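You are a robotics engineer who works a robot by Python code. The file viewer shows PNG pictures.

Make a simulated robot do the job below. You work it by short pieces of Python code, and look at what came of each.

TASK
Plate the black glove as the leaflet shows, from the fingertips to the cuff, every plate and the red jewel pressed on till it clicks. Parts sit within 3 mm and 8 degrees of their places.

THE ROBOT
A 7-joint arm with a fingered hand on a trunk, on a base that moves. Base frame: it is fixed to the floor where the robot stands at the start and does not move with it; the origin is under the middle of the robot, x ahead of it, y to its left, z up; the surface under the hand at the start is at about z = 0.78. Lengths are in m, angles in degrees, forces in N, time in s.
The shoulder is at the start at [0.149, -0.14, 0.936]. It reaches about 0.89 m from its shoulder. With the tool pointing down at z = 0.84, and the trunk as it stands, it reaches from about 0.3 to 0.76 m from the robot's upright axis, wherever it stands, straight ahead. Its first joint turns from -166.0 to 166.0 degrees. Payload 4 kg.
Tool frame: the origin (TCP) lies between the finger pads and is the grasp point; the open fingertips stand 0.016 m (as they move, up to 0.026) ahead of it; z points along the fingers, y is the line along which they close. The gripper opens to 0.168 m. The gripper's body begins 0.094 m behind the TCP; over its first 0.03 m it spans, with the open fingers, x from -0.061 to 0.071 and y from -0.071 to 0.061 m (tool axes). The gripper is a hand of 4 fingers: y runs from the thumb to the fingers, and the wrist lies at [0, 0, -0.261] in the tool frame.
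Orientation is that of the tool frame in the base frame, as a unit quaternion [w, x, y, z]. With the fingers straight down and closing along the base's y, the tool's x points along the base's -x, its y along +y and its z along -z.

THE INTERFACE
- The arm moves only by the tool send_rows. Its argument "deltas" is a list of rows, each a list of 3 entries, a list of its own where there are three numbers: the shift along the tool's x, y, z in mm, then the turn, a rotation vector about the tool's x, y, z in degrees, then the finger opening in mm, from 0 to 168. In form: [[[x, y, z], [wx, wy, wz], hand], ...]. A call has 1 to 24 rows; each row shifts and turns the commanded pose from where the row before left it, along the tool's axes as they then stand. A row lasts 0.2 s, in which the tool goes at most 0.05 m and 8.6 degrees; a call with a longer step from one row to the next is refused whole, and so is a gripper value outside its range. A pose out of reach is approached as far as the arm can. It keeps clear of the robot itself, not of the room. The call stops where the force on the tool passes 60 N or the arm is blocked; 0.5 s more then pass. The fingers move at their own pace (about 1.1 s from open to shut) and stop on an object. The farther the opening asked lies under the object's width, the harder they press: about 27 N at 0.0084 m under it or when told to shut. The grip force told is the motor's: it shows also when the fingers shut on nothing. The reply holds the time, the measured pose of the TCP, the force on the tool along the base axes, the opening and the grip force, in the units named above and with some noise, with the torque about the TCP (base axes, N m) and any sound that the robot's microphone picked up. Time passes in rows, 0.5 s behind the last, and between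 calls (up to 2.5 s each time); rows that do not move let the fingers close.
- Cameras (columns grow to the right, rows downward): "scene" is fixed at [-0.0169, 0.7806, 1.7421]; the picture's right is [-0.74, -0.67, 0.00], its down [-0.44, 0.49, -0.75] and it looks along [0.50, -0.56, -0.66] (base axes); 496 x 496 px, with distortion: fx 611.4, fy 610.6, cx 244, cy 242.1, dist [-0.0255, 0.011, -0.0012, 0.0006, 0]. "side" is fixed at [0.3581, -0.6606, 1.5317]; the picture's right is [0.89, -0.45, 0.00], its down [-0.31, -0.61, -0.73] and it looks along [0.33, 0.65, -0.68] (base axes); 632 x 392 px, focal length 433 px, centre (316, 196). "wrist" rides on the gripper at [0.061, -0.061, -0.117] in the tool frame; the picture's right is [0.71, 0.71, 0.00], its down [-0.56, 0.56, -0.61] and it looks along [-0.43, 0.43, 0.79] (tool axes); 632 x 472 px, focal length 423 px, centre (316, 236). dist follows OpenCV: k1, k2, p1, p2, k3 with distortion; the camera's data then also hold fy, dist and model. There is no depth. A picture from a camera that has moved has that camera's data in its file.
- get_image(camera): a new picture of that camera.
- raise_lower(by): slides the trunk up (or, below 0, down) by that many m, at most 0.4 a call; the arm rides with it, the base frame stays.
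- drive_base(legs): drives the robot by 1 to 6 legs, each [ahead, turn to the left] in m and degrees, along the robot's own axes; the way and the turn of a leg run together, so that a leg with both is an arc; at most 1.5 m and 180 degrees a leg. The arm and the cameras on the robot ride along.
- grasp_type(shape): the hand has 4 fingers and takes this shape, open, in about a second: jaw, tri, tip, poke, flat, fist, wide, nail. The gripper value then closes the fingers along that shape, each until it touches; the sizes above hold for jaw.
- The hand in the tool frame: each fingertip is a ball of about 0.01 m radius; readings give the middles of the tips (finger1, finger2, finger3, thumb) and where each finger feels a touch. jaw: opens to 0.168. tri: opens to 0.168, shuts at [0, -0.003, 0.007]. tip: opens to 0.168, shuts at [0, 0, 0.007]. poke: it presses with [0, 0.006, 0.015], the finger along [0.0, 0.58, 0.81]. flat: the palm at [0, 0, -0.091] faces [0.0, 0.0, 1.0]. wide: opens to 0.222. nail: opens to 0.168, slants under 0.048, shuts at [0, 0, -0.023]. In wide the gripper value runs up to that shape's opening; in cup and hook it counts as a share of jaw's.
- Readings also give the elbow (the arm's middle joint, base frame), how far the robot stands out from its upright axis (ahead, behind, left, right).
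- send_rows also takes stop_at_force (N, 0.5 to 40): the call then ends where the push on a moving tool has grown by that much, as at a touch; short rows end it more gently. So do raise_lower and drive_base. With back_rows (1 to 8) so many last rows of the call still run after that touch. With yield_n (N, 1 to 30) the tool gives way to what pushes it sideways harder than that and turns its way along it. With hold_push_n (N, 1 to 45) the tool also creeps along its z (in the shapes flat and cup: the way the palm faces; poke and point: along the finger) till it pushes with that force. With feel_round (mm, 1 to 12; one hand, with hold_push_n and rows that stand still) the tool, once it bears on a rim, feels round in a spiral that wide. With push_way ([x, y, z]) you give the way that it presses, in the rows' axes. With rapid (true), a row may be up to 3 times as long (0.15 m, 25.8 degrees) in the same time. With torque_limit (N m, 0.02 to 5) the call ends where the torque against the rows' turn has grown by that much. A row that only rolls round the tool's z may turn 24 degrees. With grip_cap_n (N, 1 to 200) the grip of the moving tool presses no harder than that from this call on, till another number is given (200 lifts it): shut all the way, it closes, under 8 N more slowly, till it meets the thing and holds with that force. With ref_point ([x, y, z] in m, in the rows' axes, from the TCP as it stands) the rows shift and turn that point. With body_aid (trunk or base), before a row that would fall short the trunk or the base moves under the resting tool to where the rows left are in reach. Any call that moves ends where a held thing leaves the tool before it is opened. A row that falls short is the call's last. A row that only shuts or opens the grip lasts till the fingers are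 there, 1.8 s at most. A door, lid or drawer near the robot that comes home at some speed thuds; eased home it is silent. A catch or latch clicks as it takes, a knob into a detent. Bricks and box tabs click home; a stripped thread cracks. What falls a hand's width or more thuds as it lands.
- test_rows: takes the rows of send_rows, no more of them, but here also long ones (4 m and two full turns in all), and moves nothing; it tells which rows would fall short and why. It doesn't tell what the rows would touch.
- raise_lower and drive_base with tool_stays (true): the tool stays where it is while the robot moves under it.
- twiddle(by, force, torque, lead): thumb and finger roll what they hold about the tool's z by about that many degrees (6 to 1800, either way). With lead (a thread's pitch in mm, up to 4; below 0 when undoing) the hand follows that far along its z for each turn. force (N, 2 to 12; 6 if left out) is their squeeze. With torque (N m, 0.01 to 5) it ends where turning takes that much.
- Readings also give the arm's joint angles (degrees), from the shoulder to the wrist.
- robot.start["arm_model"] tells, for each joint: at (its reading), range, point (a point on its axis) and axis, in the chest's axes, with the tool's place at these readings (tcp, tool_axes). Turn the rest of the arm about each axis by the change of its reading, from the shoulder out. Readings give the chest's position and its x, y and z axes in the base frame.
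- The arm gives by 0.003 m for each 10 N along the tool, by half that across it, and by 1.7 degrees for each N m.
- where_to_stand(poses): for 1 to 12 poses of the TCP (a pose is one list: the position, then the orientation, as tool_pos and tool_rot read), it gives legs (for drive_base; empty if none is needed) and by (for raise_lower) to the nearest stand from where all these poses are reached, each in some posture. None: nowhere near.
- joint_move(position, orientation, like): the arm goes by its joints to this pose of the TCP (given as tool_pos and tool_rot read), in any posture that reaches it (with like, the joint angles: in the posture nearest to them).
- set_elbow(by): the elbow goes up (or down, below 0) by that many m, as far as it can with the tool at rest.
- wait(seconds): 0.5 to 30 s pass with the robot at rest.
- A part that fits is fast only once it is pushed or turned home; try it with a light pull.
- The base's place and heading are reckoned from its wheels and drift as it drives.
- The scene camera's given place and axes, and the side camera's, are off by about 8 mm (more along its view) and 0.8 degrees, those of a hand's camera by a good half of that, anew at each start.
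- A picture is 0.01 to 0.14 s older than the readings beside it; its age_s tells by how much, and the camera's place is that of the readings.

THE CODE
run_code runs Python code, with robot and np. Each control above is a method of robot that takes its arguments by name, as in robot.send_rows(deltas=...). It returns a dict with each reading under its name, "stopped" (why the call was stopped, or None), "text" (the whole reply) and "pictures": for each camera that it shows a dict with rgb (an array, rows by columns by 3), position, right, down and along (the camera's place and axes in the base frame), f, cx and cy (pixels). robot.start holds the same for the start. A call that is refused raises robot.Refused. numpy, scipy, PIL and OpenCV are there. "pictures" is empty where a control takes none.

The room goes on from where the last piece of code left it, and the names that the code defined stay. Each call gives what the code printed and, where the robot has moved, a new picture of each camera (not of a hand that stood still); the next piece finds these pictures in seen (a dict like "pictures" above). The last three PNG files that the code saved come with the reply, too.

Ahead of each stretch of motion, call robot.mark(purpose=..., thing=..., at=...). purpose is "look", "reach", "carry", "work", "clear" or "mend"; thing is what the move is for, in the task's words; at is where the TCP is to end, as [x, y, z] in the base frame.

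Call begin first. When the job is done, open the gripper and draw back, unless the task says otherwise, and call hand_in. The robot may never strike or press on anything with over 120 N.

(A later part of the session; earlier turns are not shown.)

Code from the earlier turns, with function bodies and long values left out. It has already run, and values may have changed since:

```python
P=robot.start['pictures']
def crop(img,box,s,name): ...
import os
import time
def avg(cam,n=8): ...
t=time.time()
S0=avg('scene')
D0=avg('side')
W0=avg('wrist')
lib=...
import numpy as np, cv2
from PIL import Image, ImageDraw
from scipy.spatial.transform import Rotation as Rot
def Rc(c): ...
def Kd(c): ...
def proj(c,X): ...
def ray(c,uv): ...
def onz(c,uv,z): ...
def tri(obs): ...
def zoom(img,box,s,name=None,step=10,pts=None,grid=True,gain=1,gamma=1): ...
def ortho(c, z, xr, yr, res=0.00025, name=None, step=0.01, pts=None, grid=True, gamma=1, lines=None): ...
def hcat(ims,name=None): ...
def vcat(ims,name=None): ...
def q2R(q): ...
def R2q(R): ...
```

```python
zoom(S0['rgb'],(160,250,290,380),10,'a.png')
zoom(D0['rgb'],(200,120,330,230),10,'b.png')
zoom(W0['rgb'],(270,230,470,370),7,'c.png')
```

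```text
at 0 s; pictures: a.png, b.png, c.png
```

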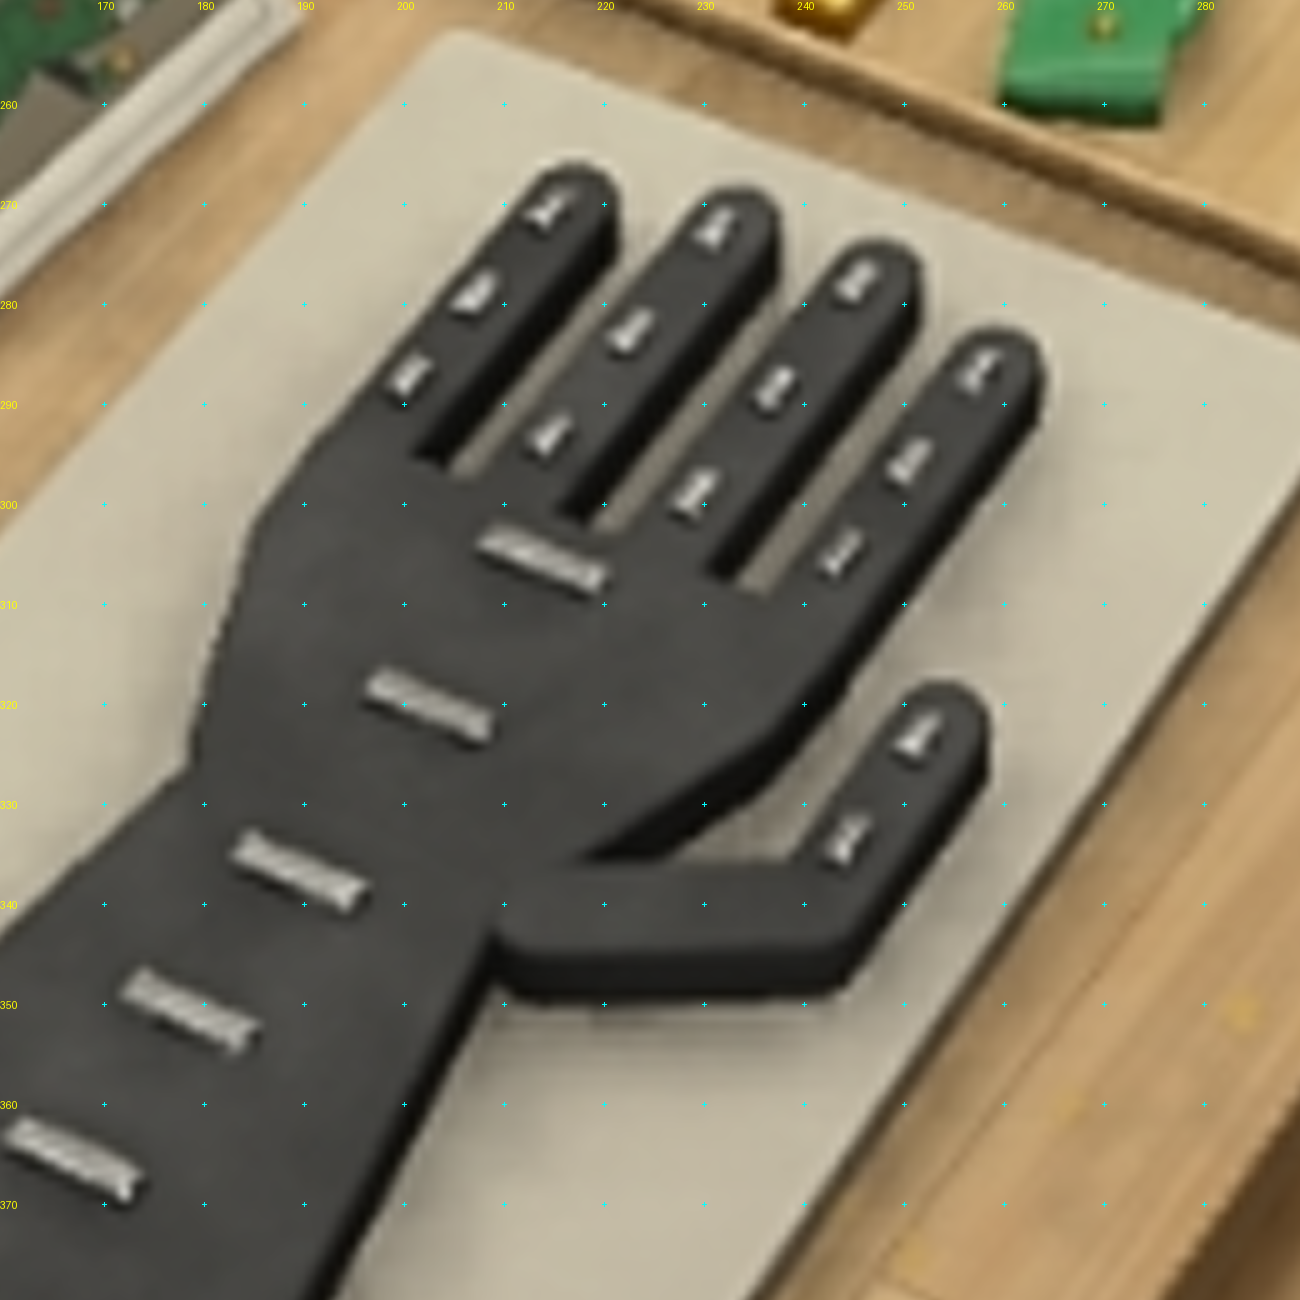

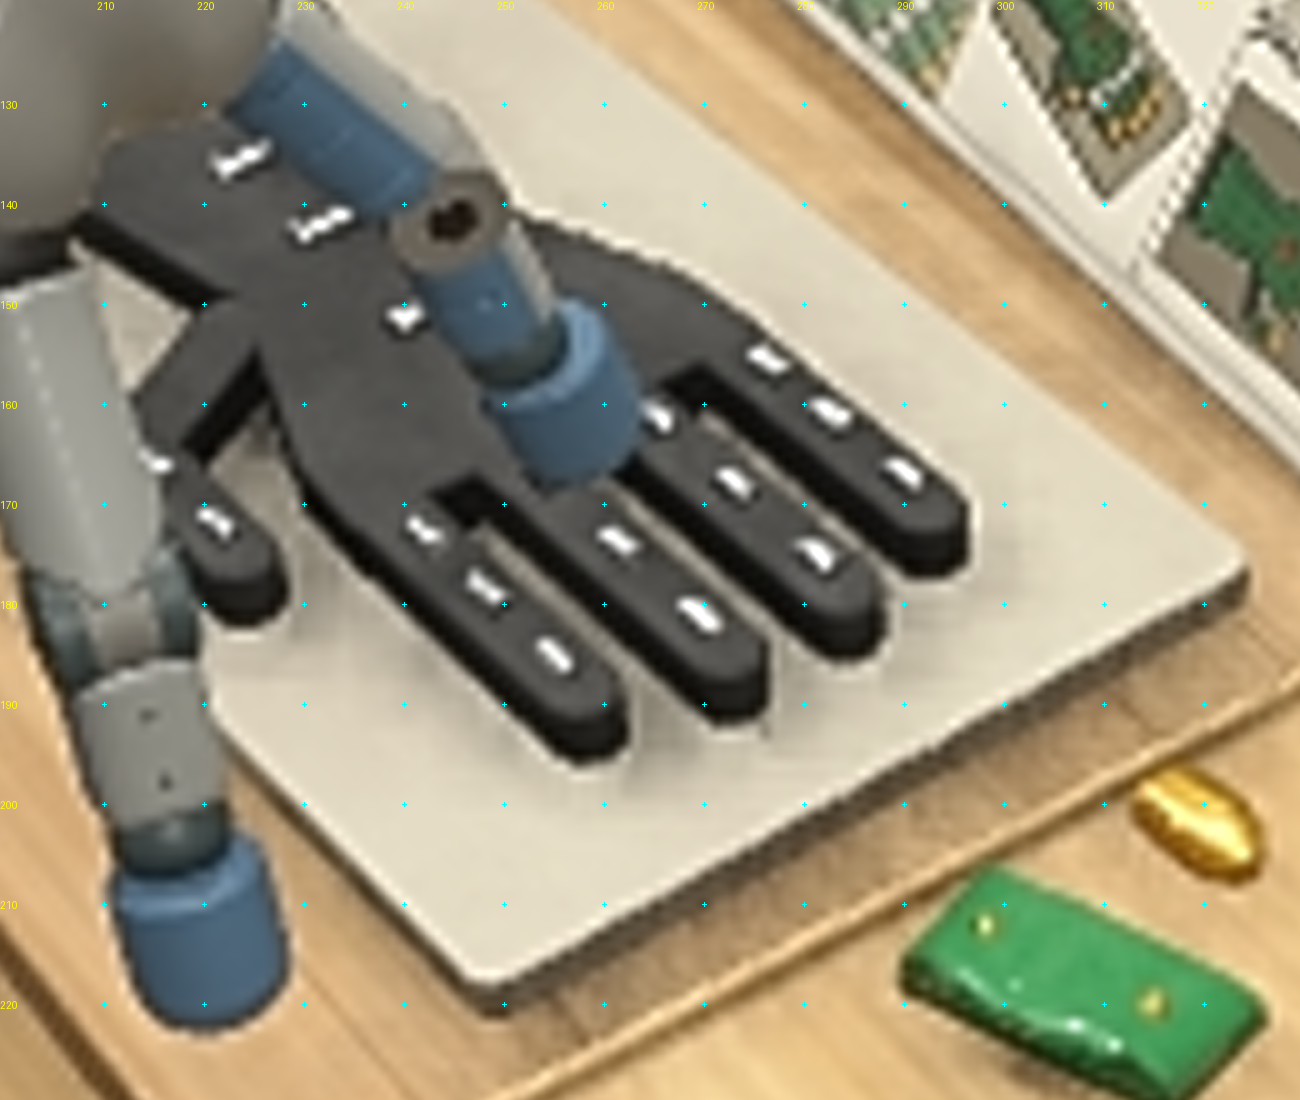

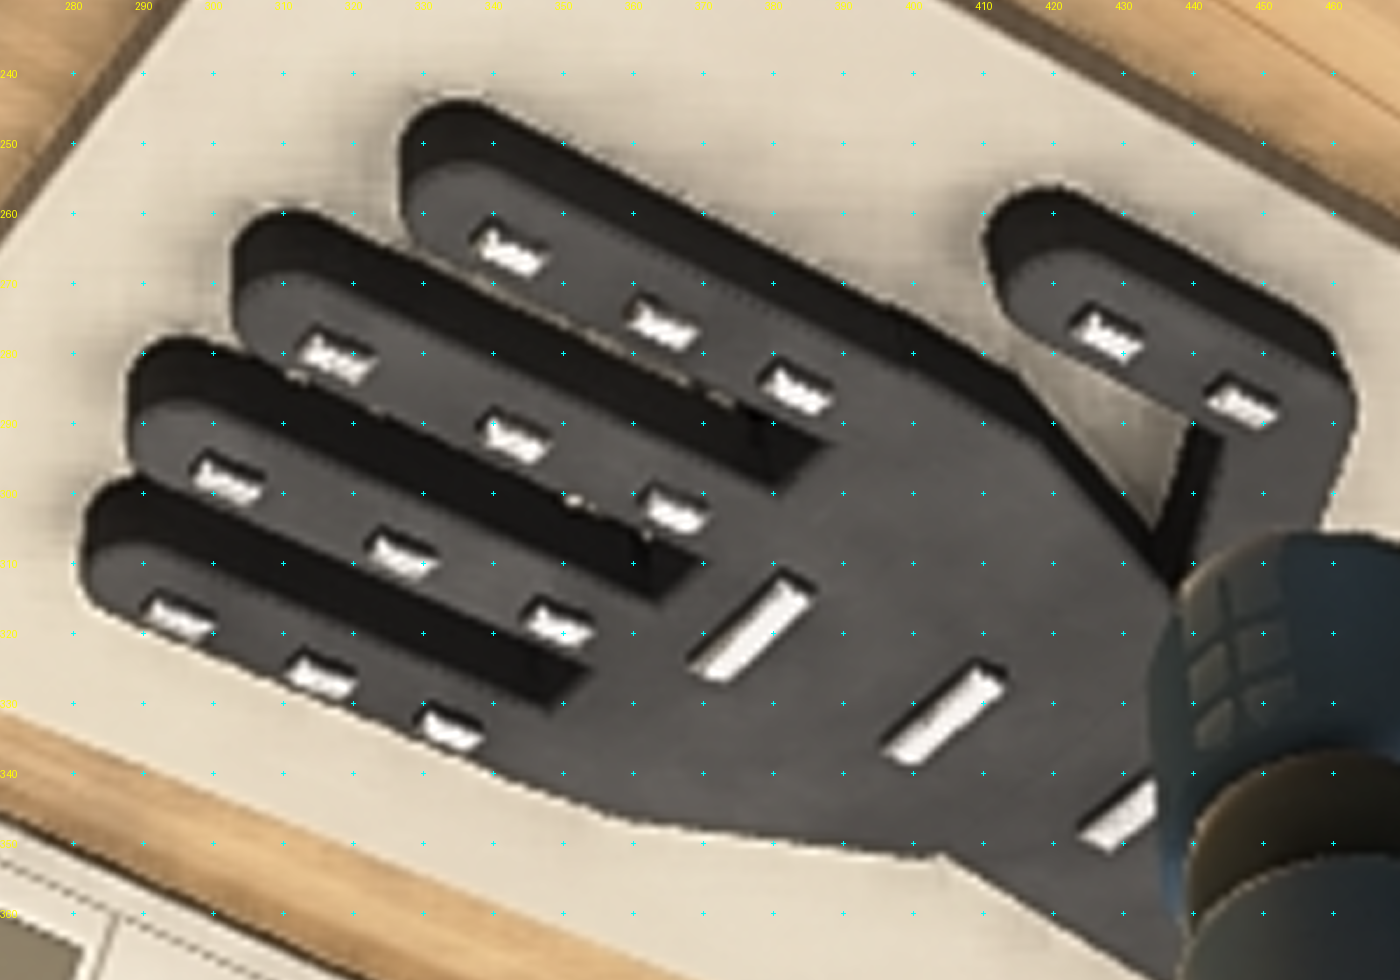

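```python
zoom(S0['rgb'],(160,125,400,295),6,'a.png')
zoom(D0['rgb'],(230,140,550,392),5,'b.png')
zoom(W0['rgb'],(110,50,350,340),5,'c.png')
```

```text
at 0 s; pictures: a.png, b.png, c.png
```

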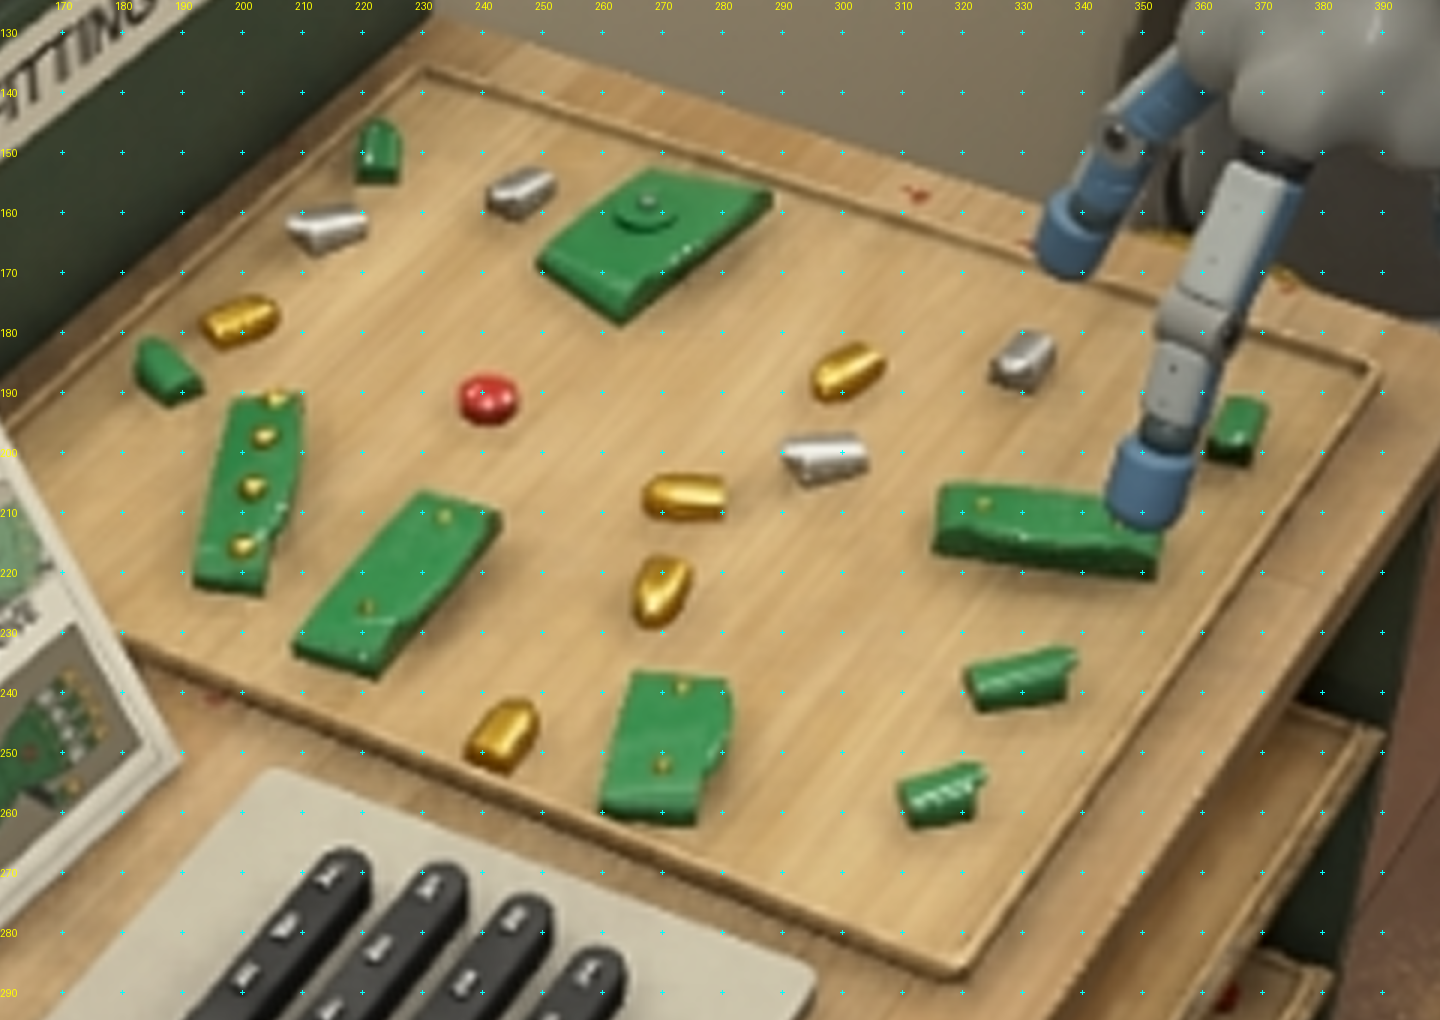

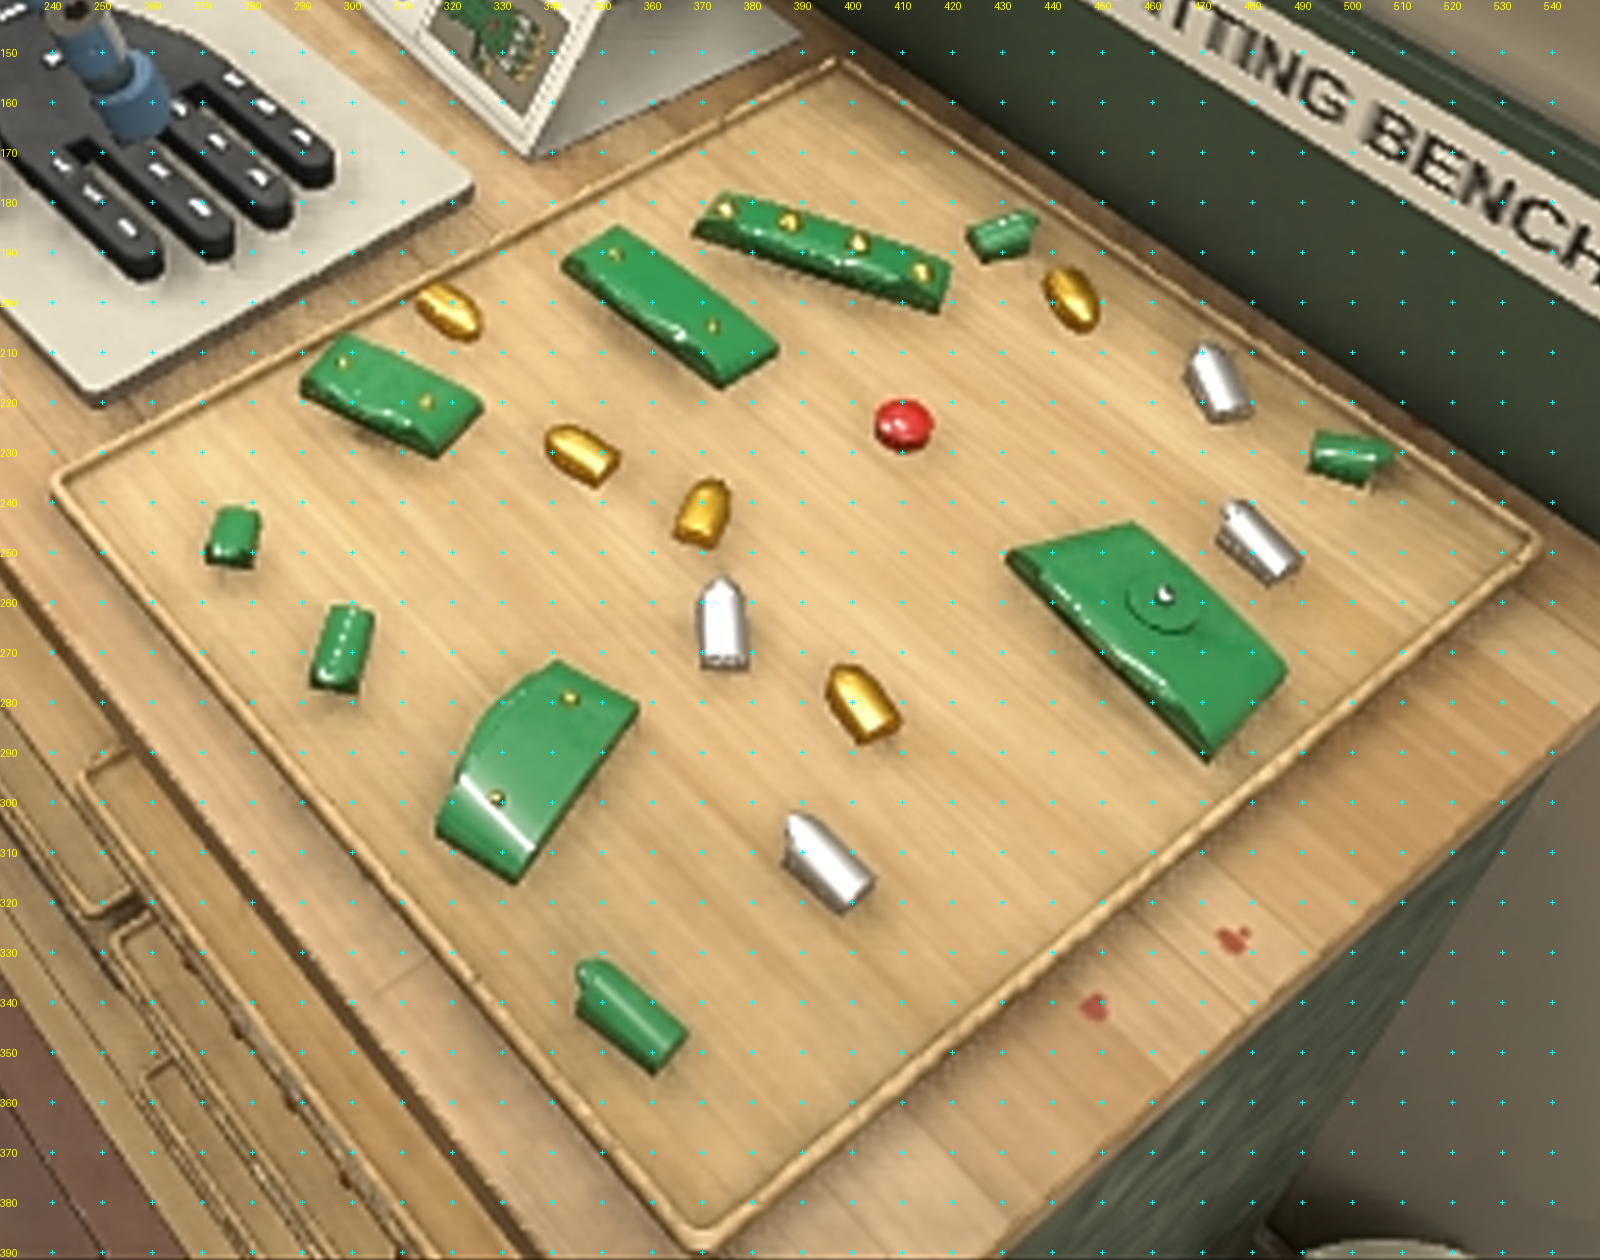

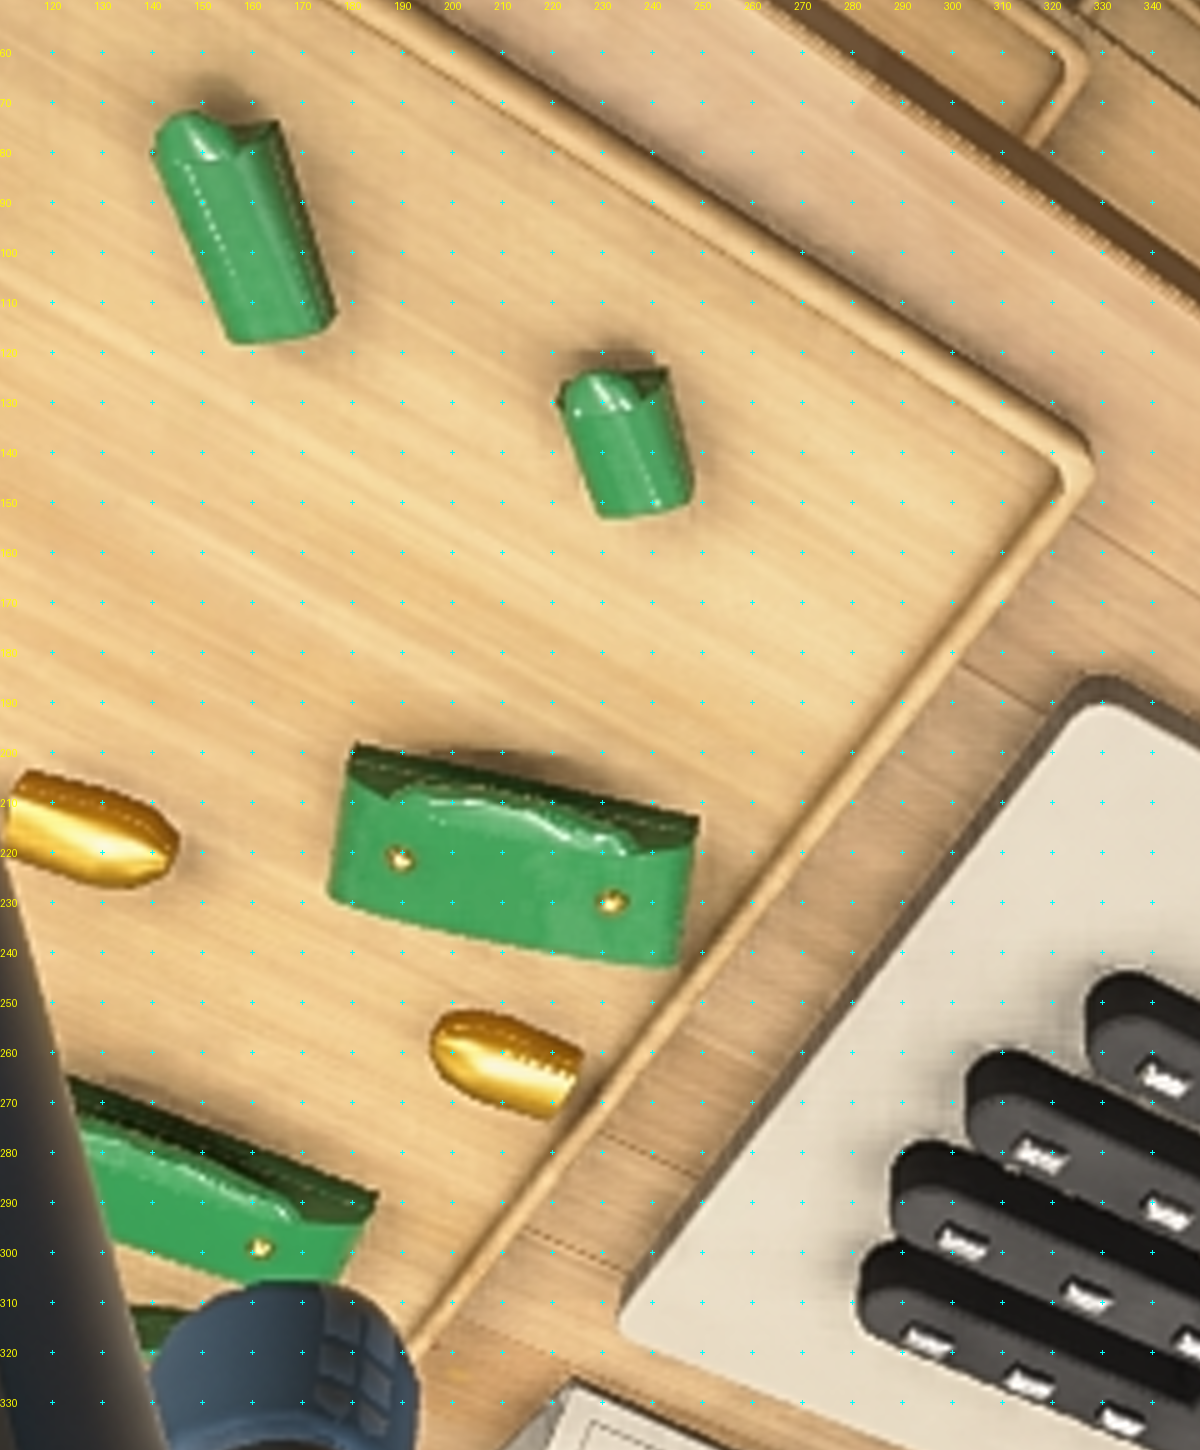

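```python
from scipy.optimize import least_squares
obsS=dict(P1=(214.3,270.6),P2=(207.2,279.0),P3=(200.6,287.2),R1=(231.2,272.4),R2=(222.6,282.6),R3=(214.5,293.0),M1=(245.3,277.6),M2=(237.1,288.3),M3=(229.1,298.7),I1=(257.5,286.6),I2=(250.5,295.6),I3=(243.7,305.0),T1=(251.3,323.2),T2=(244.4,333.5),K=(213.8,305.4),B=(202.6,320.2),C1=(189.6,336.7),C2=(178.6,350.6),C3=(167.0,365.5))
obsD=dict(P1=(290,166.8),P2=(282.6,160.7),P3=(276.3,155.5),R1=(281.3,174.9),R2=(273,167.7),M1=(269.6,181),M2=(261.3,173.7),I1=(255,185),I2=(248.2,178.5),I3=(242,172.8),T1=(221.1,171.8),C3=(223.5,135.6),C2=(231.6,141.9))
obsW=dict(I1=(342.5,266),I2=(364.3,276.6),I3=(383.4,286),M1=(317.6,281),M2=(343.2,292.7),M3=(365.8,303),R1=(302,298.5),R2=(327,309.3),R3=(349.3,319.2),P1=(295,318.2),P2=(315.3,326.5),P3=(333.8,334),T1=(427.6,277.8),T2=(447,287.3),K=(377,319.7),B=(404.5,332))
def cent(img,uv,r,thr=110):
    g=img.astype(float).mean(2); u,v=uv
    m=(g>thr).astype(np.uint8)
    x0,y0=int(round(u-r)),int(round(v-r)); sub=g[y0:y0+2*r+1,x0:x0+2*r+1]
    n,lab=cv2.connectedComponents((sub>thr).astype(np.uint8))
    l=lab[r,r]
    if l==0: return uv
    mk=cv2.dilate((lab==l).astype(np.uint8),np.ones((3,3)))>0
    w=np.clip(sub-85,0,None)*mk; yy,xx=np.mgrid[:w.shape[0],:w.shape[1]]
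    return (x0+(w*xx).sum()/w.sum(),y0+(w*yy).sum()/w.sum())
for o,c in((obsS,S0),(obsD,D0),(obsW,W0)):
    for k in o:
        n=cent(c['rgb'],o[k],12 if k[0] in'KBC' else 6,125)
        if np.hypot(*(np.array(n)-o[k]))<0.8: o[k]=n
        else: print('keep',k,o[k],n)
ribs=list(obsS)
obsS.update(a1=(270,252),a2=(273.3,239),c1=(220.8,225.6),c2=(233.6,210.7),b1=(323.6,208.4),k1=(200.2,215.6),k2=(201.7,205.7),k3=(203.7,197.3),k4=(205.7,191),J=(241,191),pin=(267.5,158.3),spot=(312.4,157),t1=(319,286),t2=(388.5,186),t3=(230.5,136))
obsD.update(a1=(298.2,212),a2=(314.8,220),c1=(352.6,190.3),c2=(372,204.8),b1=(343.6,279),k1=(374.6,181.4),k2=(387.3,184),k3=(401.2,188.2),k4=(413.8,194),J=(410.3,224.4),pin=(462.6,258.5),spot=(476,327.5),t1=(241,236),t2=(369.5,388),t3=(536,248))
obsW.update(a1=(231.8,229.8),a2=(189.8,221.5),c1=(161.8,299),t1=(325,143))
def adj(c,p):
    q=dict(c); R=Rot.from_rotvec(p[3:6]).as_matrix()@Rc(c)
    q['position']=np.array(c['position'])+p[:3]; q['right'],q['down'],q['along']=R.T; return q
names=list(obsS)
X0=[]
for k in names:
    ob=[(c,o[k]) for o,c in((obsS,S0),(obsD,D0),(obsW,W0)) if k in o]
    X0.append(tri(ob)[0] if len(ob)>1 else onz(S0,obsS[k],0.82))
X0=np.array(X0)
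def res(p):
    r=[]; X=p[19:].reshape(-1,3)
    for i,(o,c) in enumerate(((obsS,S0),(obsD,D0),(obsW,W0))):
        cc=adj(c,p[6*i:6*i+6]); ks=list(o); idx=[names.index(k) for k in ks]
        w=np.array([0.3 if k in ribs else (1.0 if k[0] in 't' else 0.5) for k in ks])[:,None]
        r.append(((proj(cc,X[idx])-np.array([o[k] for k in ks]))/w).ravel())
        s=0.55 if i==2 else 1
        r.append(p[6*i:6*i+3]/(0.006*s)); r.append(p[6*i+3:6*i+6]/(np.radians(0.6)*s))
    r.append((X[:len(ribs),2]-p[18])/0.0002)
    t=[names.index(k) for k in('t1','t2','t3')]
    r.append((X[t,2]-X[t,2].mean())/0.0005)
    return np.concatenate(r)
sol=least_squares(res,np.r_[np.zeros(18),0.82,X0.ravel()],x_scale=0.001)
p=sol.x; print(sol.cost,len(sol.fun)-len(p))
for i in range(3): print(p[6*i:6*i+3]*1000,np.degrees(p[6*i+3:6*i+6]))
X=dict(zip(names,p[19:].reshape(-1,3)))
for k in X: print(k,X[k]*1000)
S1,D1,W1=adj(S0,p[:6]),adj(D0,p[6:12]),adj(W0,p[12:18])
```

```text
keep P2 (282.6, 160.7) (np.float64(284.90742258652097), np.float64(157.88306010928963))
keep P3 (276.3, 155.5) (np.float64(278.68013318534963), np.float64(152.77807991120977))
keep P1 (295, 318.2) (np.float64(293.89253002238956), np.float64(320.9578261754529))
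keep P2 (315.3, 326.5) (np.float64(314.0624223228962), np.float64(329.00805837309065))
keep P3 (333.8, 334) (np.float64(332.7986355011909), np.float64(336.92333777400995))
249.466605542489 83
[ 6.7977 -7.3341 -2.3604] [ 1.4996 -0.977  -0.7239]
[ 14.3185 -35.1052 -29.4424] [2.3678 1.2857 0.5906]
[-6.3876 12.8379  9.6204] [ 0.7228  0.1091 -0.1776]
P1 [673.789  128.8182 826.4875]
P2 [667.1443 158.499  826.6369]
P3 [660.793  185.9078 826.8066]
R1 [642.1098 110.5086 826.4904]
R2 [634.3846 145.9464 826.6252]
R3 [626.9916 178.779  826.6683]
M1 [607.863  103.0153 826.4643]
M2 [600.1036 138.4675 826.6094]
M3 [592.7867 171.4575 826.6678]
I1 [571.0928 106.5671 826.442 ]
I2 [564.7186 136.6909 826.5807]
I3 [558.9103 164.6135 826.5864]
T1 [514.5551 192.0386 826.711 ]
T2 [508.2738 220.8358 826.6877]
K [603.2284 205.3176 826.7329]
B [593.6815 248.9086 826.8525]
C1 [584.7011 292.9959 826.5719]
C2 [578.7421 327.1901 826.0198]
C3 [569.3578 366.0818 826.2246]
a1 [632.6605  -7.6728 804.5567]
a2 [656.3778 -47.6214 803.1964]
c1 [780.5128  -3.9908 806.9825]
c2 [796.9962 -69.0996 802.7491]
b1 [ 636.7381 -222.1036  794.9129]
k1 [845.5538  -1.7837 805.4649]
k2 [865.5847 -28.5268 809.1257]
k3 [886.7333 -57.1418 808.0454]
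k4 [905.607  -83.9722 802.545 ]
J [ 847.7394 -153.8639  788.7276]
pin [ 875.4005 -295.5108  802.6439]
spot [ 812.0203 -417.9006  768.1879]
t1 [492.4822  -1.3158 784.3278]
t2 [ 571.3958 -428.359   783.697 ]
t3 [1046.1551 -334.7527  784.0756]
at 0 s; pictures: none, as the robot has not moved
```

```python
for nm,o,c in(('S',obsS,S1),('D',obsD,D1),('W',obsW,W1)):
    print(nm,{k:tuple(np.round(proj(c,X[k])-o[k],1).tolist()) for k in o})
```

```text
S {'P1': (-0.1, -0.6), 'P2': (-0.1, -0.1), 'P3': (-0.4, 0.5), 'R1': (-0.1, -0.5), 'R2': (-0.2, 0.0), 'R3': (-0.3, 0.2), 'M1': (0.2, -0.4), 'M2': (-0.1, 0.0), 'M3': (-0.2, 0.3), 'I1': (0.2, -0.5), 'I2': (0.1, -0.0), 'I3': (0.1, -0.0), 'T1': (0.3, 0.5), 'T2': (0.0, 0.5), 'K': (-0.2, 0.6), 'B': (-0.2, 1.0), 'C1': (0.0, 0.0), 'C2': (0.5, -1.3), 'C3': (0.6, -0.5), 'a1': (-0.3, 0.2), 'a2': (-0.6, 0.1), 'c1': (-0.5, -0.2), 'c2': (-0.0, -0.0), 'b1': (0.2, 0.1), 'k1': (-0.2, -0.2), 'k2': (-0.0, -0.0), 'k3': (-0.1, -0.1), 'k4': (0.0, 0.0), 'J': (0.1, 0.1), 'pin': (0.2, 0.3), 'spot': (0.6, 0.5), 't1': (-0.8, 2.6), 't2': (1.9, -2.7), 't3': (0.5, 1.3)}
D {'P1': (-0.2, 0.6), 'P2': (0.3, 1.1), 'P3': (0.3, 1.4), 'R1': (-0.3, 0.3), 'R2': (-0.0, 0.6), 'M1': (-0.1, -0.0), 'M2': (0.1, 0.4), 'I1': (0.0, -0.2), 'I2': (0.2, 0.3), 'I3': (0.4, 0.5), 'T1': (1.2, 0.9), 'C3': (-0.4, -2.1), 'C2': (-1.3, -2.5), 'a1': (-0.4, -0.6), 'a2': (-0.4, -1.0), 'c1': (-0.4, -0.5), 'c2': (-0.0, 0.0), 'b1': (0.1, -0.1), 'k1': (-0.1, 0.2), 'k2': (-0.0, 0.0), 'k3': (-0.1, 0.1), 'k4': (0.0, -0.0), 'J': (0.1, -0.1), 'pin': (0.2, -0.2), 'spot': (0.3, -0.4), 't1': (0.2, 0.4), 't2': (-0.3, -1.5), 't3': (0.6, -0.5)}
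W {'I1': (0.2, 0.1), 'I2': (0.1, 0.1), 'I3': (0.2, 0.2), 'M1': (0.1, 0.2), 'M2': (0.1, 0.1), 'M3': (-0.1, -0.2), 'R1': (0.1, 0.2), 'R2': (0.0, 0.1), 'R3': (-0.1, -0.3), 'P1': (0.2, 0.3), 'P2': (0.3, 0.3), 'P3': (0.1, 0.1), 'T1': (0.3, 0.2), 'T2': (-0.2, -0.1), 'K': (-0.3, -0.2), 'B': (-0.5, -0.4), 'a1': (-0.3, -0.3), 'a2': (-0.3, -0.6), 'c1': (-0.2, -0.4), 't1': (-0.7, -0.4)}
at 0 s; pictures: none, as the robot has not moved
```

```python
for k in('C2','C3'): obsD.pop(k,None)
def res(p):
    r=[]; X=p[19:].reshape(-1,3)
    for i,(o,c) in enumerate(((obsS,S0),(obsD,D0),(obsW,W0))):
        cc=adj(c,p[6*i:6*i+6]); ks=list(o); idx=[names.index(k) for k in ks]
        w=np.array([0.3 if k in ribs else (2.0 if k[0] in 't' else 0.5) for k in ks])[:,None]
        r.append(((proj(cc,X[idx])-np.array([o[k] for k in ks]))/w).ravel())
        s=0.55 if i==2 else 1
        r.append(p[6*i:6*i+3]/(0.006*s)); r.append(p[6*i+3:6*i+6]/(np.radians(0.6)*s))
    r.append((X[:len(ribs),2]-p[18])/0.0002)
    t=[names.index(k) for k in('t1','t2','t3')]
    r.append((X[t,2]-X[t,2].mean())/0.002)
    r.append([(X[names.index('a1'),2]-X[names.index('a2'),2])/0.0005,(X[names.index('c1'),2]-X[names.index('c2'),2])/0.0005,(X[names.index('k1'),2]-X[names.index('k4'),2])/0.0005])
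    return np.concatenate(r)
sol=least_squares(res,np.r_[np.zeros(18),0.82,X0.ravel()],x_scale=0.001)
p=sol.x; print(sol.cost,len(sol.fun)-len(p))
for i in range(3): print(p[6*i:6*i+3]*1000,np.degrees(p[6*i+3:6*i+6]))
X=dict(zip(names,p[19:].reshape(-1,3)))
for k in X: print(k,X[k]*1000)
S1,D1,W1=adj(S0,p[:6]),adj(D0,p[6:12]),adj(W0,p[12:18])
for nm,o,c in(('S',obsS,S1),('D',obsD,D1),('W',obsW,W1)):
    print(nm,{k:tuple(np.round(proj(c,X[k])-o[k],1).tolist()) for k in o})
```

```text
10.738233711177184 82
[2.8775 1.5611 0.4643] [ 0.5401 -0.3815 -0.1603]
[ 3.0424 -1.3661 -3.7072] [-0.9274  0.5576 -0.1224]
[-1.7908 -0.059   0.981 ] [ 0.1329 -0.1686  0.1787]
P1 [680.3214 115.7307 814.1805]
P2 [673.3734 145.378  814.2149]
P3 [666.7562 172.7573 814.2774]
R1 [648.4694  97.0503 814.2723]
R2 [640.3915 132.4097 814.2731]
R3 [632.6645 165.6495 814.292 ]
M1 [613.9501  89.1687 814.2979]
M2 [605.8555 124.5183 814.3078]
M3 [598.1613 157.8035 814.3252]
I1 [576.8266  92.2906 814.2911]
I2 [570.19   122.3178 814.3091]
I3 [564.1474 150.1408 814.2016]
T1 [519.3226 177.0095 814.221 ]
T2 [512.4712 206.3431 814.2233]
K [608.406  192.0797 814.2931]
B [598.3927 235.9496 814.2849]
C1 [587.174  283.22   814.2666]
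C2 [578.4497 321.2707 814.2666]
C3 [569.8501 359.6892 814.2666]
a1 [637.3686 -22.8283 797.5598]
a2 [660.7558 -62.5635 797.5738]
c1 [787.4296 -17.2143 798.0654]
c2 [803.1436 -80.3768 798.019 ]
b1 [ 639.9028 -233.0953  798.1029]
k1 [853.284  -12.9973 796.8563]
k2 [873.3094 -39.2659 801.682 ]
k3 [894.6491 -67.5806 801.5634]
k4 [913.8269 -94.3606 796.8446]
J [ 854.7673 -164.7186  786.0344]
pin [ 882.7734 -304.9361  805.0142]
spot [ 819.2912 -428.827   773.7494]
t1 [495.2194 -20.0425 784.3837]
t2 [ 575.8056 -436.8516  784.4463]
t3 [1059.4144 -345.5554  784.6425]
S {'P1': (0.1, -0.4), 'P2': (0.2, -0.2), 'P3': (0.0, 0.1), 'R1': (-0.1, -0.1), 'R2': (-0.0, 0.1), 'R3': (-0.1, -0.0), 'M1': (-0.0, 0.1), 'M2': (-0.1, 0.1), 'M3': (-0.2, 0.1), 'I1': (-0.1, -0.1), 'I2': (-0.1, 0.1), 'I3': (0.1, -0.2), 'T1': (0.2, -0.1), 'T2': (0.0, -0.2), 'K': (0.0, 0.2), 'B': (0.1, 0.2), 'C1': (-0.0, -0.0), 'C2': (-0.0, -0.0), 'C3': (-0.0, -0.0), 'a1': (0.1, 0.1), 'a2': (0.0, 0.1), 'c1': (-0.0, 0.0), 'c2': (0.1, -0.1), 'b1': (0.1, 0.1), 'k1': (-0.0, -0.0), 'k2': (0.1, 0.1), 'k3': (-0.1, -0.1), 'k4': (0.0, -0.0), 'J': (-0.0, -0.0), 'pin': (-0.1, -0.1), 'spot': (0.2, 0.2), 't1': (0.1, -0.1), 't2': (0.4, 0.1), 't3': (-0.2, 0.4)}
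D {'P1': (-0.1, 0.1), 'P2': (0.2, 0.2), 'P3': (-0.1, 0.1), 'R1': (-0.0, 0.1), 'R2': (-0.2, -0.1), 'M1': (0.2, 0.1), 'M2': (-0.1, -0.1), 'I1': (0.1, -0.1), 'I2': (0.0, -0.0), 'I3': (-0.1, -0.2), 'T1': (0.1, -0.1), 'a1': (-0.1, 0.2), 'a2': (-0.0, 0.0), 'c1': (0.1, 0.1), 'c2': (-0.0, -0.1), 'b1': (0.1, -0.1), 'k1': (-0.0, 0.0), 'k2': (0.1, -0.1), 'k3': (-0.1, 0.1), 'k4': (0.0, -0.0), 'J': (-0.0, 0.0), 'pin': (-0.0, 0.1), 'spot': (0.1, -0.1), 't1': (-0.6, 0.2), 't2': (0.2, -0.2), 't3': (0.1, 0.2)}
W {'I1': (0.1, -0.2), 'I2': (-0.0, -0.1), 'I3': (0.0, 0.0), 'M1': (0.0, -0.0), 'M2': (-0.1, -0.1), 'M3': (-0.0, -0.2), 'R1': (0.0, -0.0), 'R2': (-0.1, -0.0), 'R3': (0.0, -0.1), 'P1': (0.1, 0.2), 'P2': (0.2, 0.2), 'P3': (-0.1, 0.1), 'T1': (0.1, 0.1), 'T2': (0.1, 0.0), 'K': (-0.1, 0.0), 'B': (-0.1, 0.1), 'a1': (-0.1, 0.2), 'a2': (-0.0, 0.0), 'c1': (0.1, -0.0), 't1': (-0.2, 0.3)}
at 0 s; pictures: none, as the robot has not moved
```

```python
ortho(S1,0.786,(0.46,1.08),(-0.46,0.08),0.0005,'a.png',step=0.02)
ortho(D1,0.786,(0.46,1.08),(-0.46,0.08),0.0005,'b.png',step=0.02)
hcat([zoom(S0['rgb'],(200,150,496,496),3,step=20),zoom(D0['rgb'],(0,130,330,392),3,step=20)],'c.png')
```

```text
at 0 s; pictures: a.png, b.png, c.png
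```

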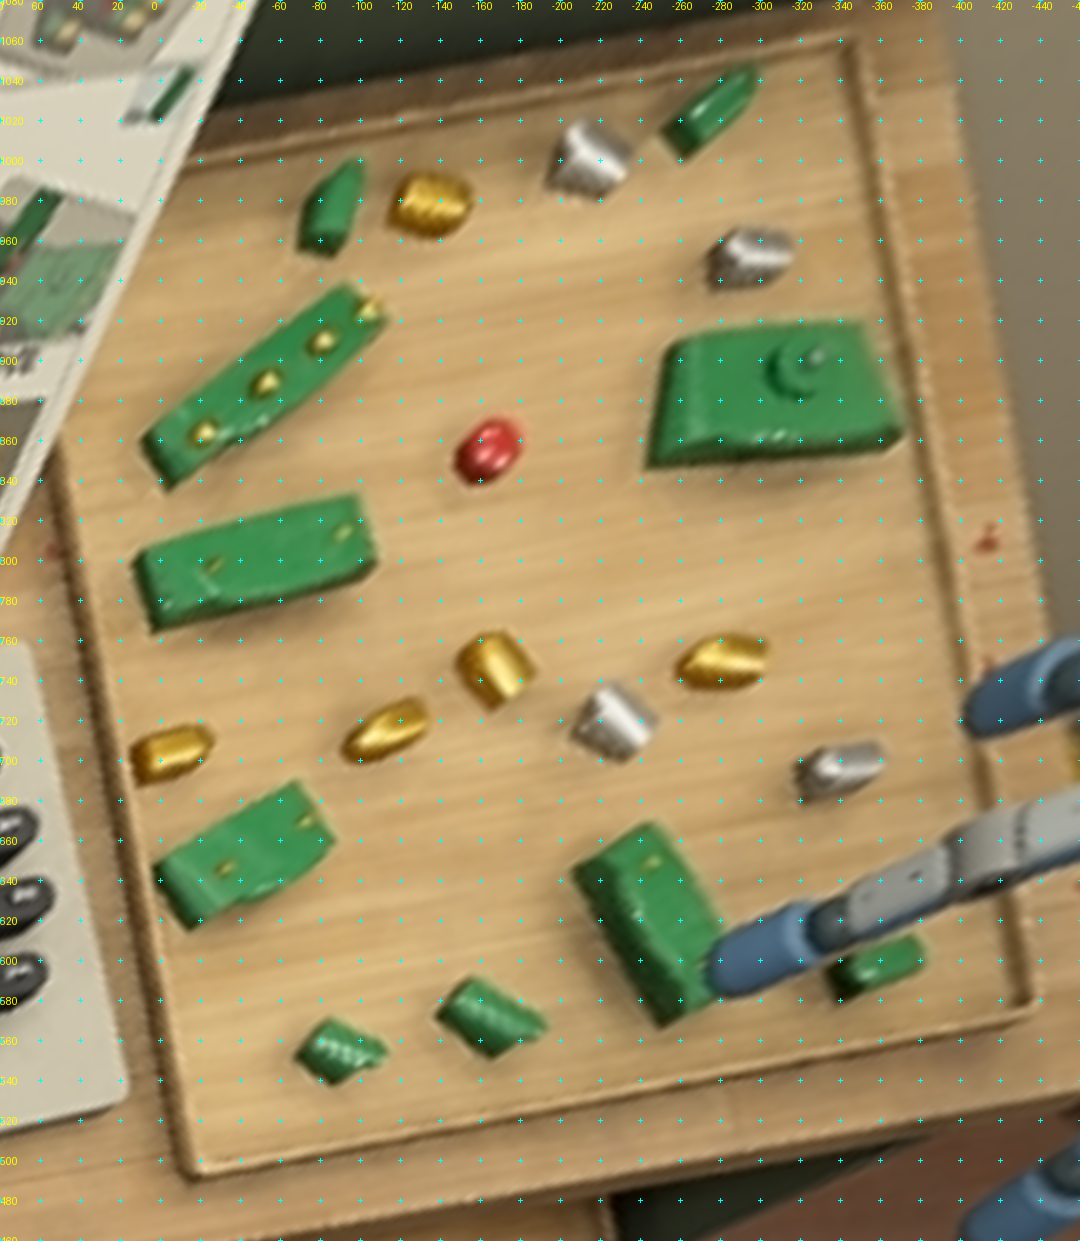

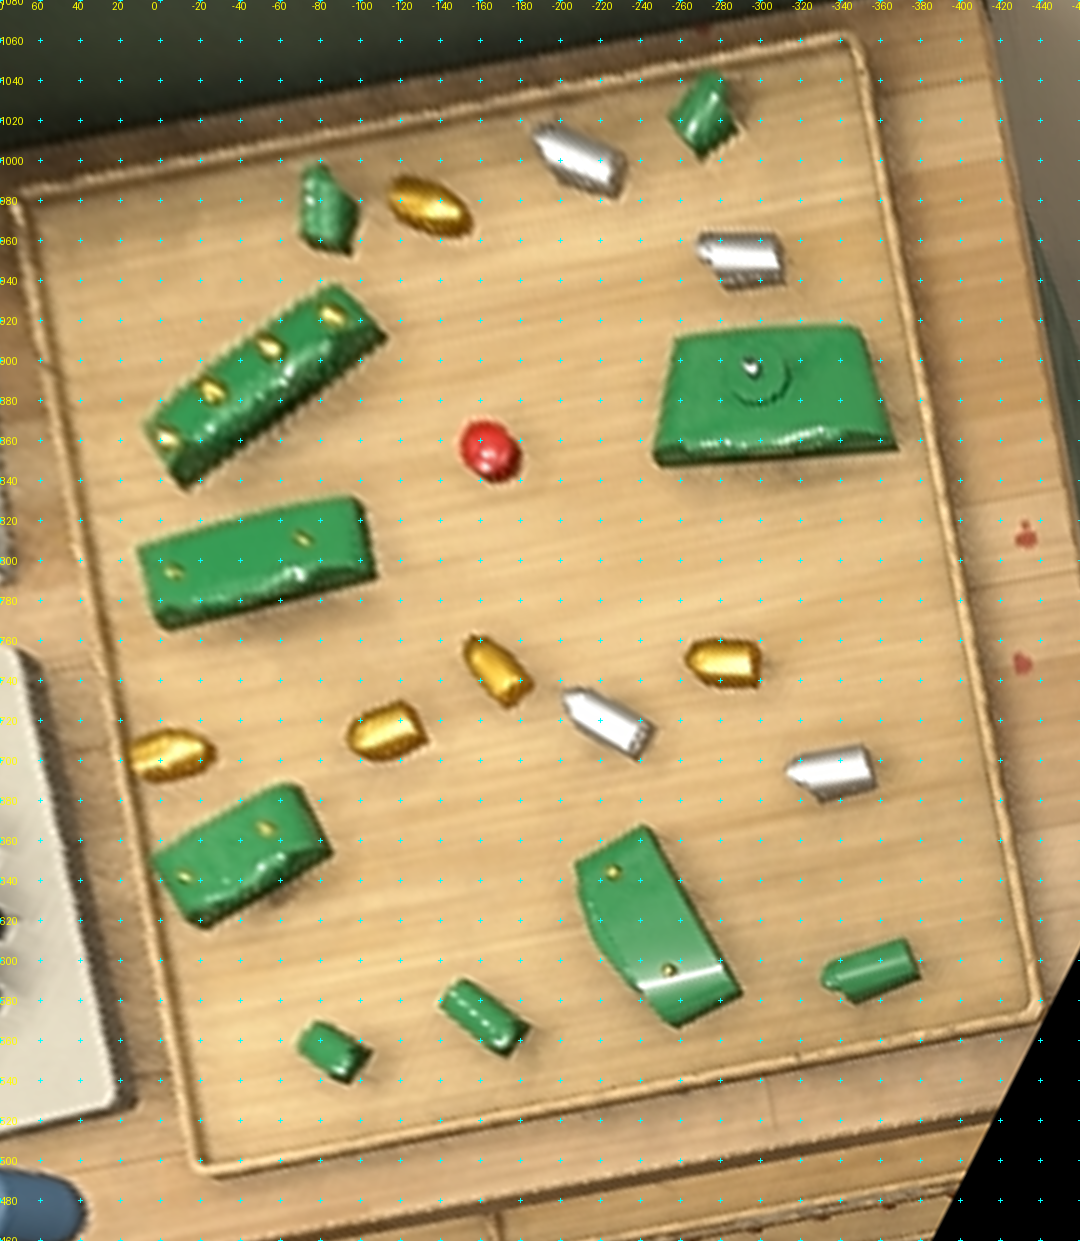

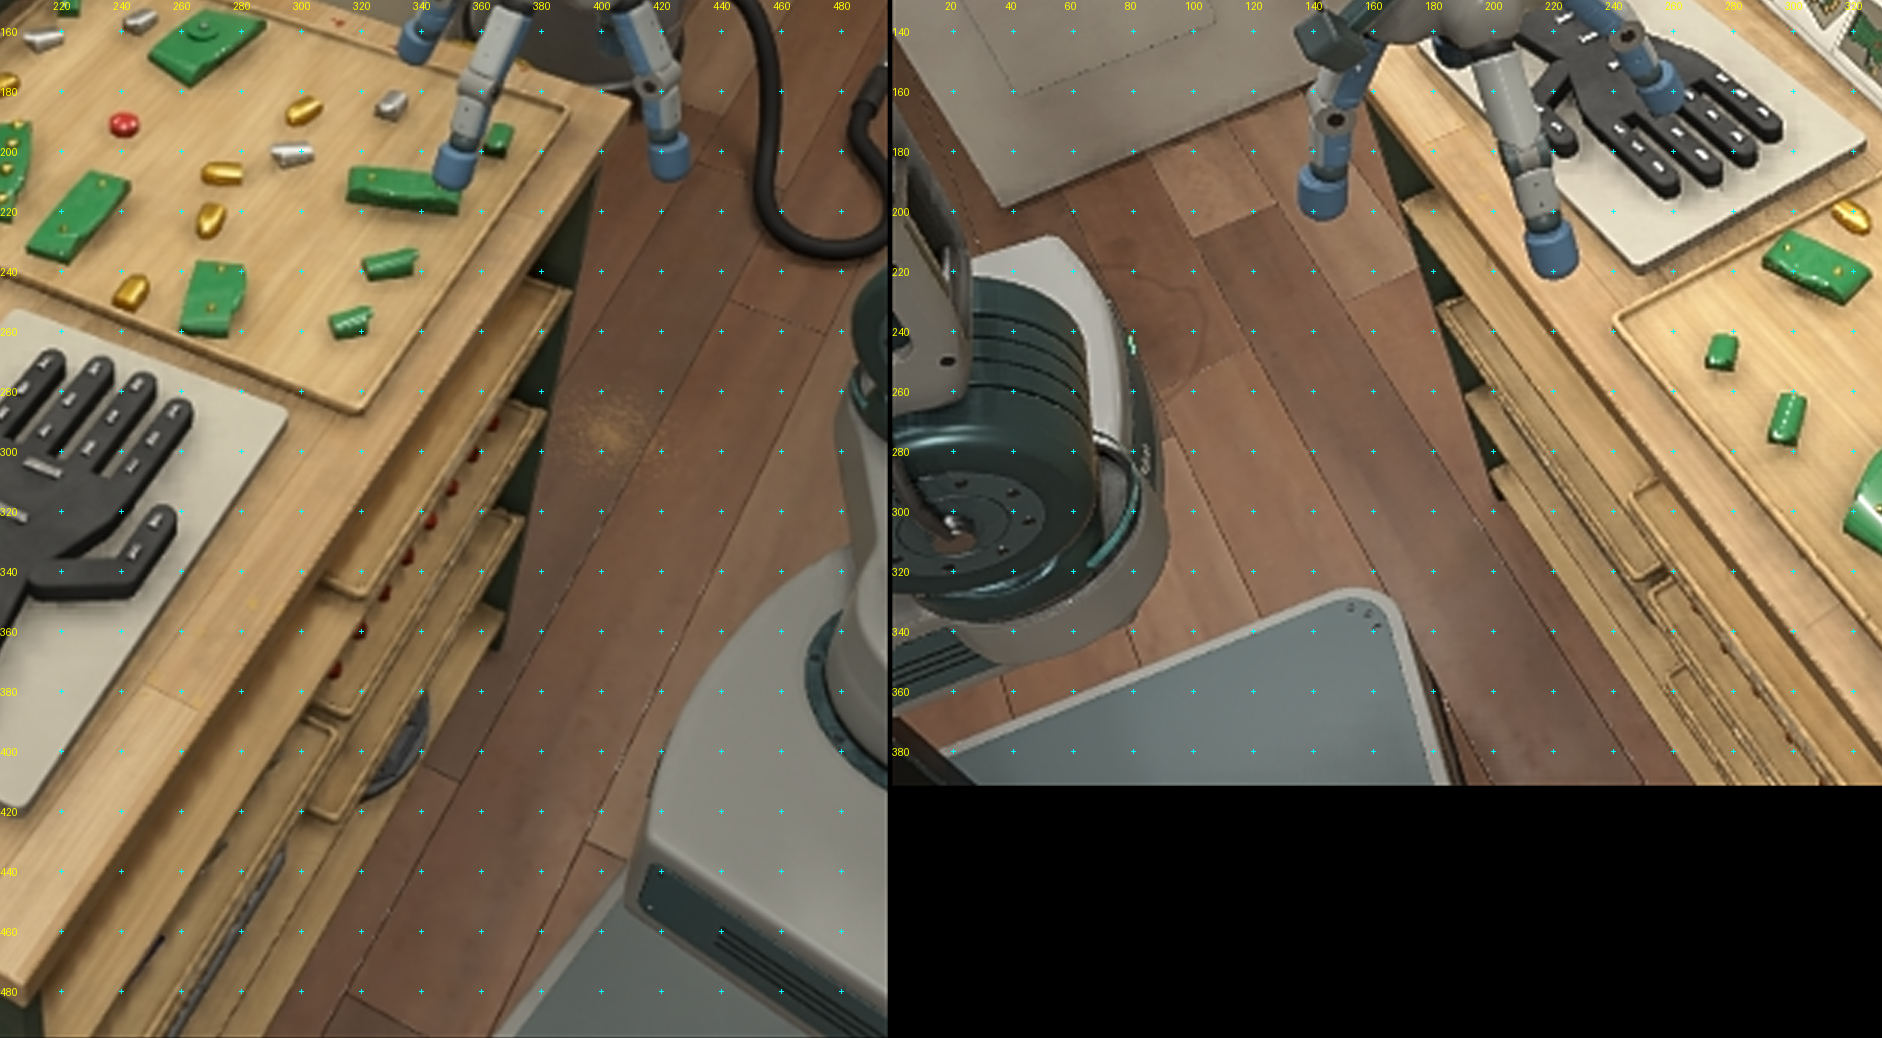

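```python
hcat([ortho(S1,0.0,(-0.3,0.9),(-0.8,0.7),0.002,step=0.1),ortho(D1,0.0,(-0.3,0.9),(-0.8,0.7),0.002,step=0.1)],'a.png')
zoom(D0['rgb'],(0,0,632,392),2.5,'b.png',step=40)
zoom(S0['rgb'],(0,0,496,496),2.5,'c.png',step=40)
# shelf trays
for a,b in [((388,247),None)]: pass
print(onz(S1,(366,366),0),onz(D1,(202,295),0),onz(S1,(409,183),0.775),onz(S1,(208,484),0.775))
```

```text
[ 0.5547 -0.4679  0.    ] [0.3891 0.43   0.    ] [ 0.5485 -0.4962  0.775 ] [0.3645 0.4636 0.775 ]
at 0 s; pictures: a.png, b.png, c.png
```

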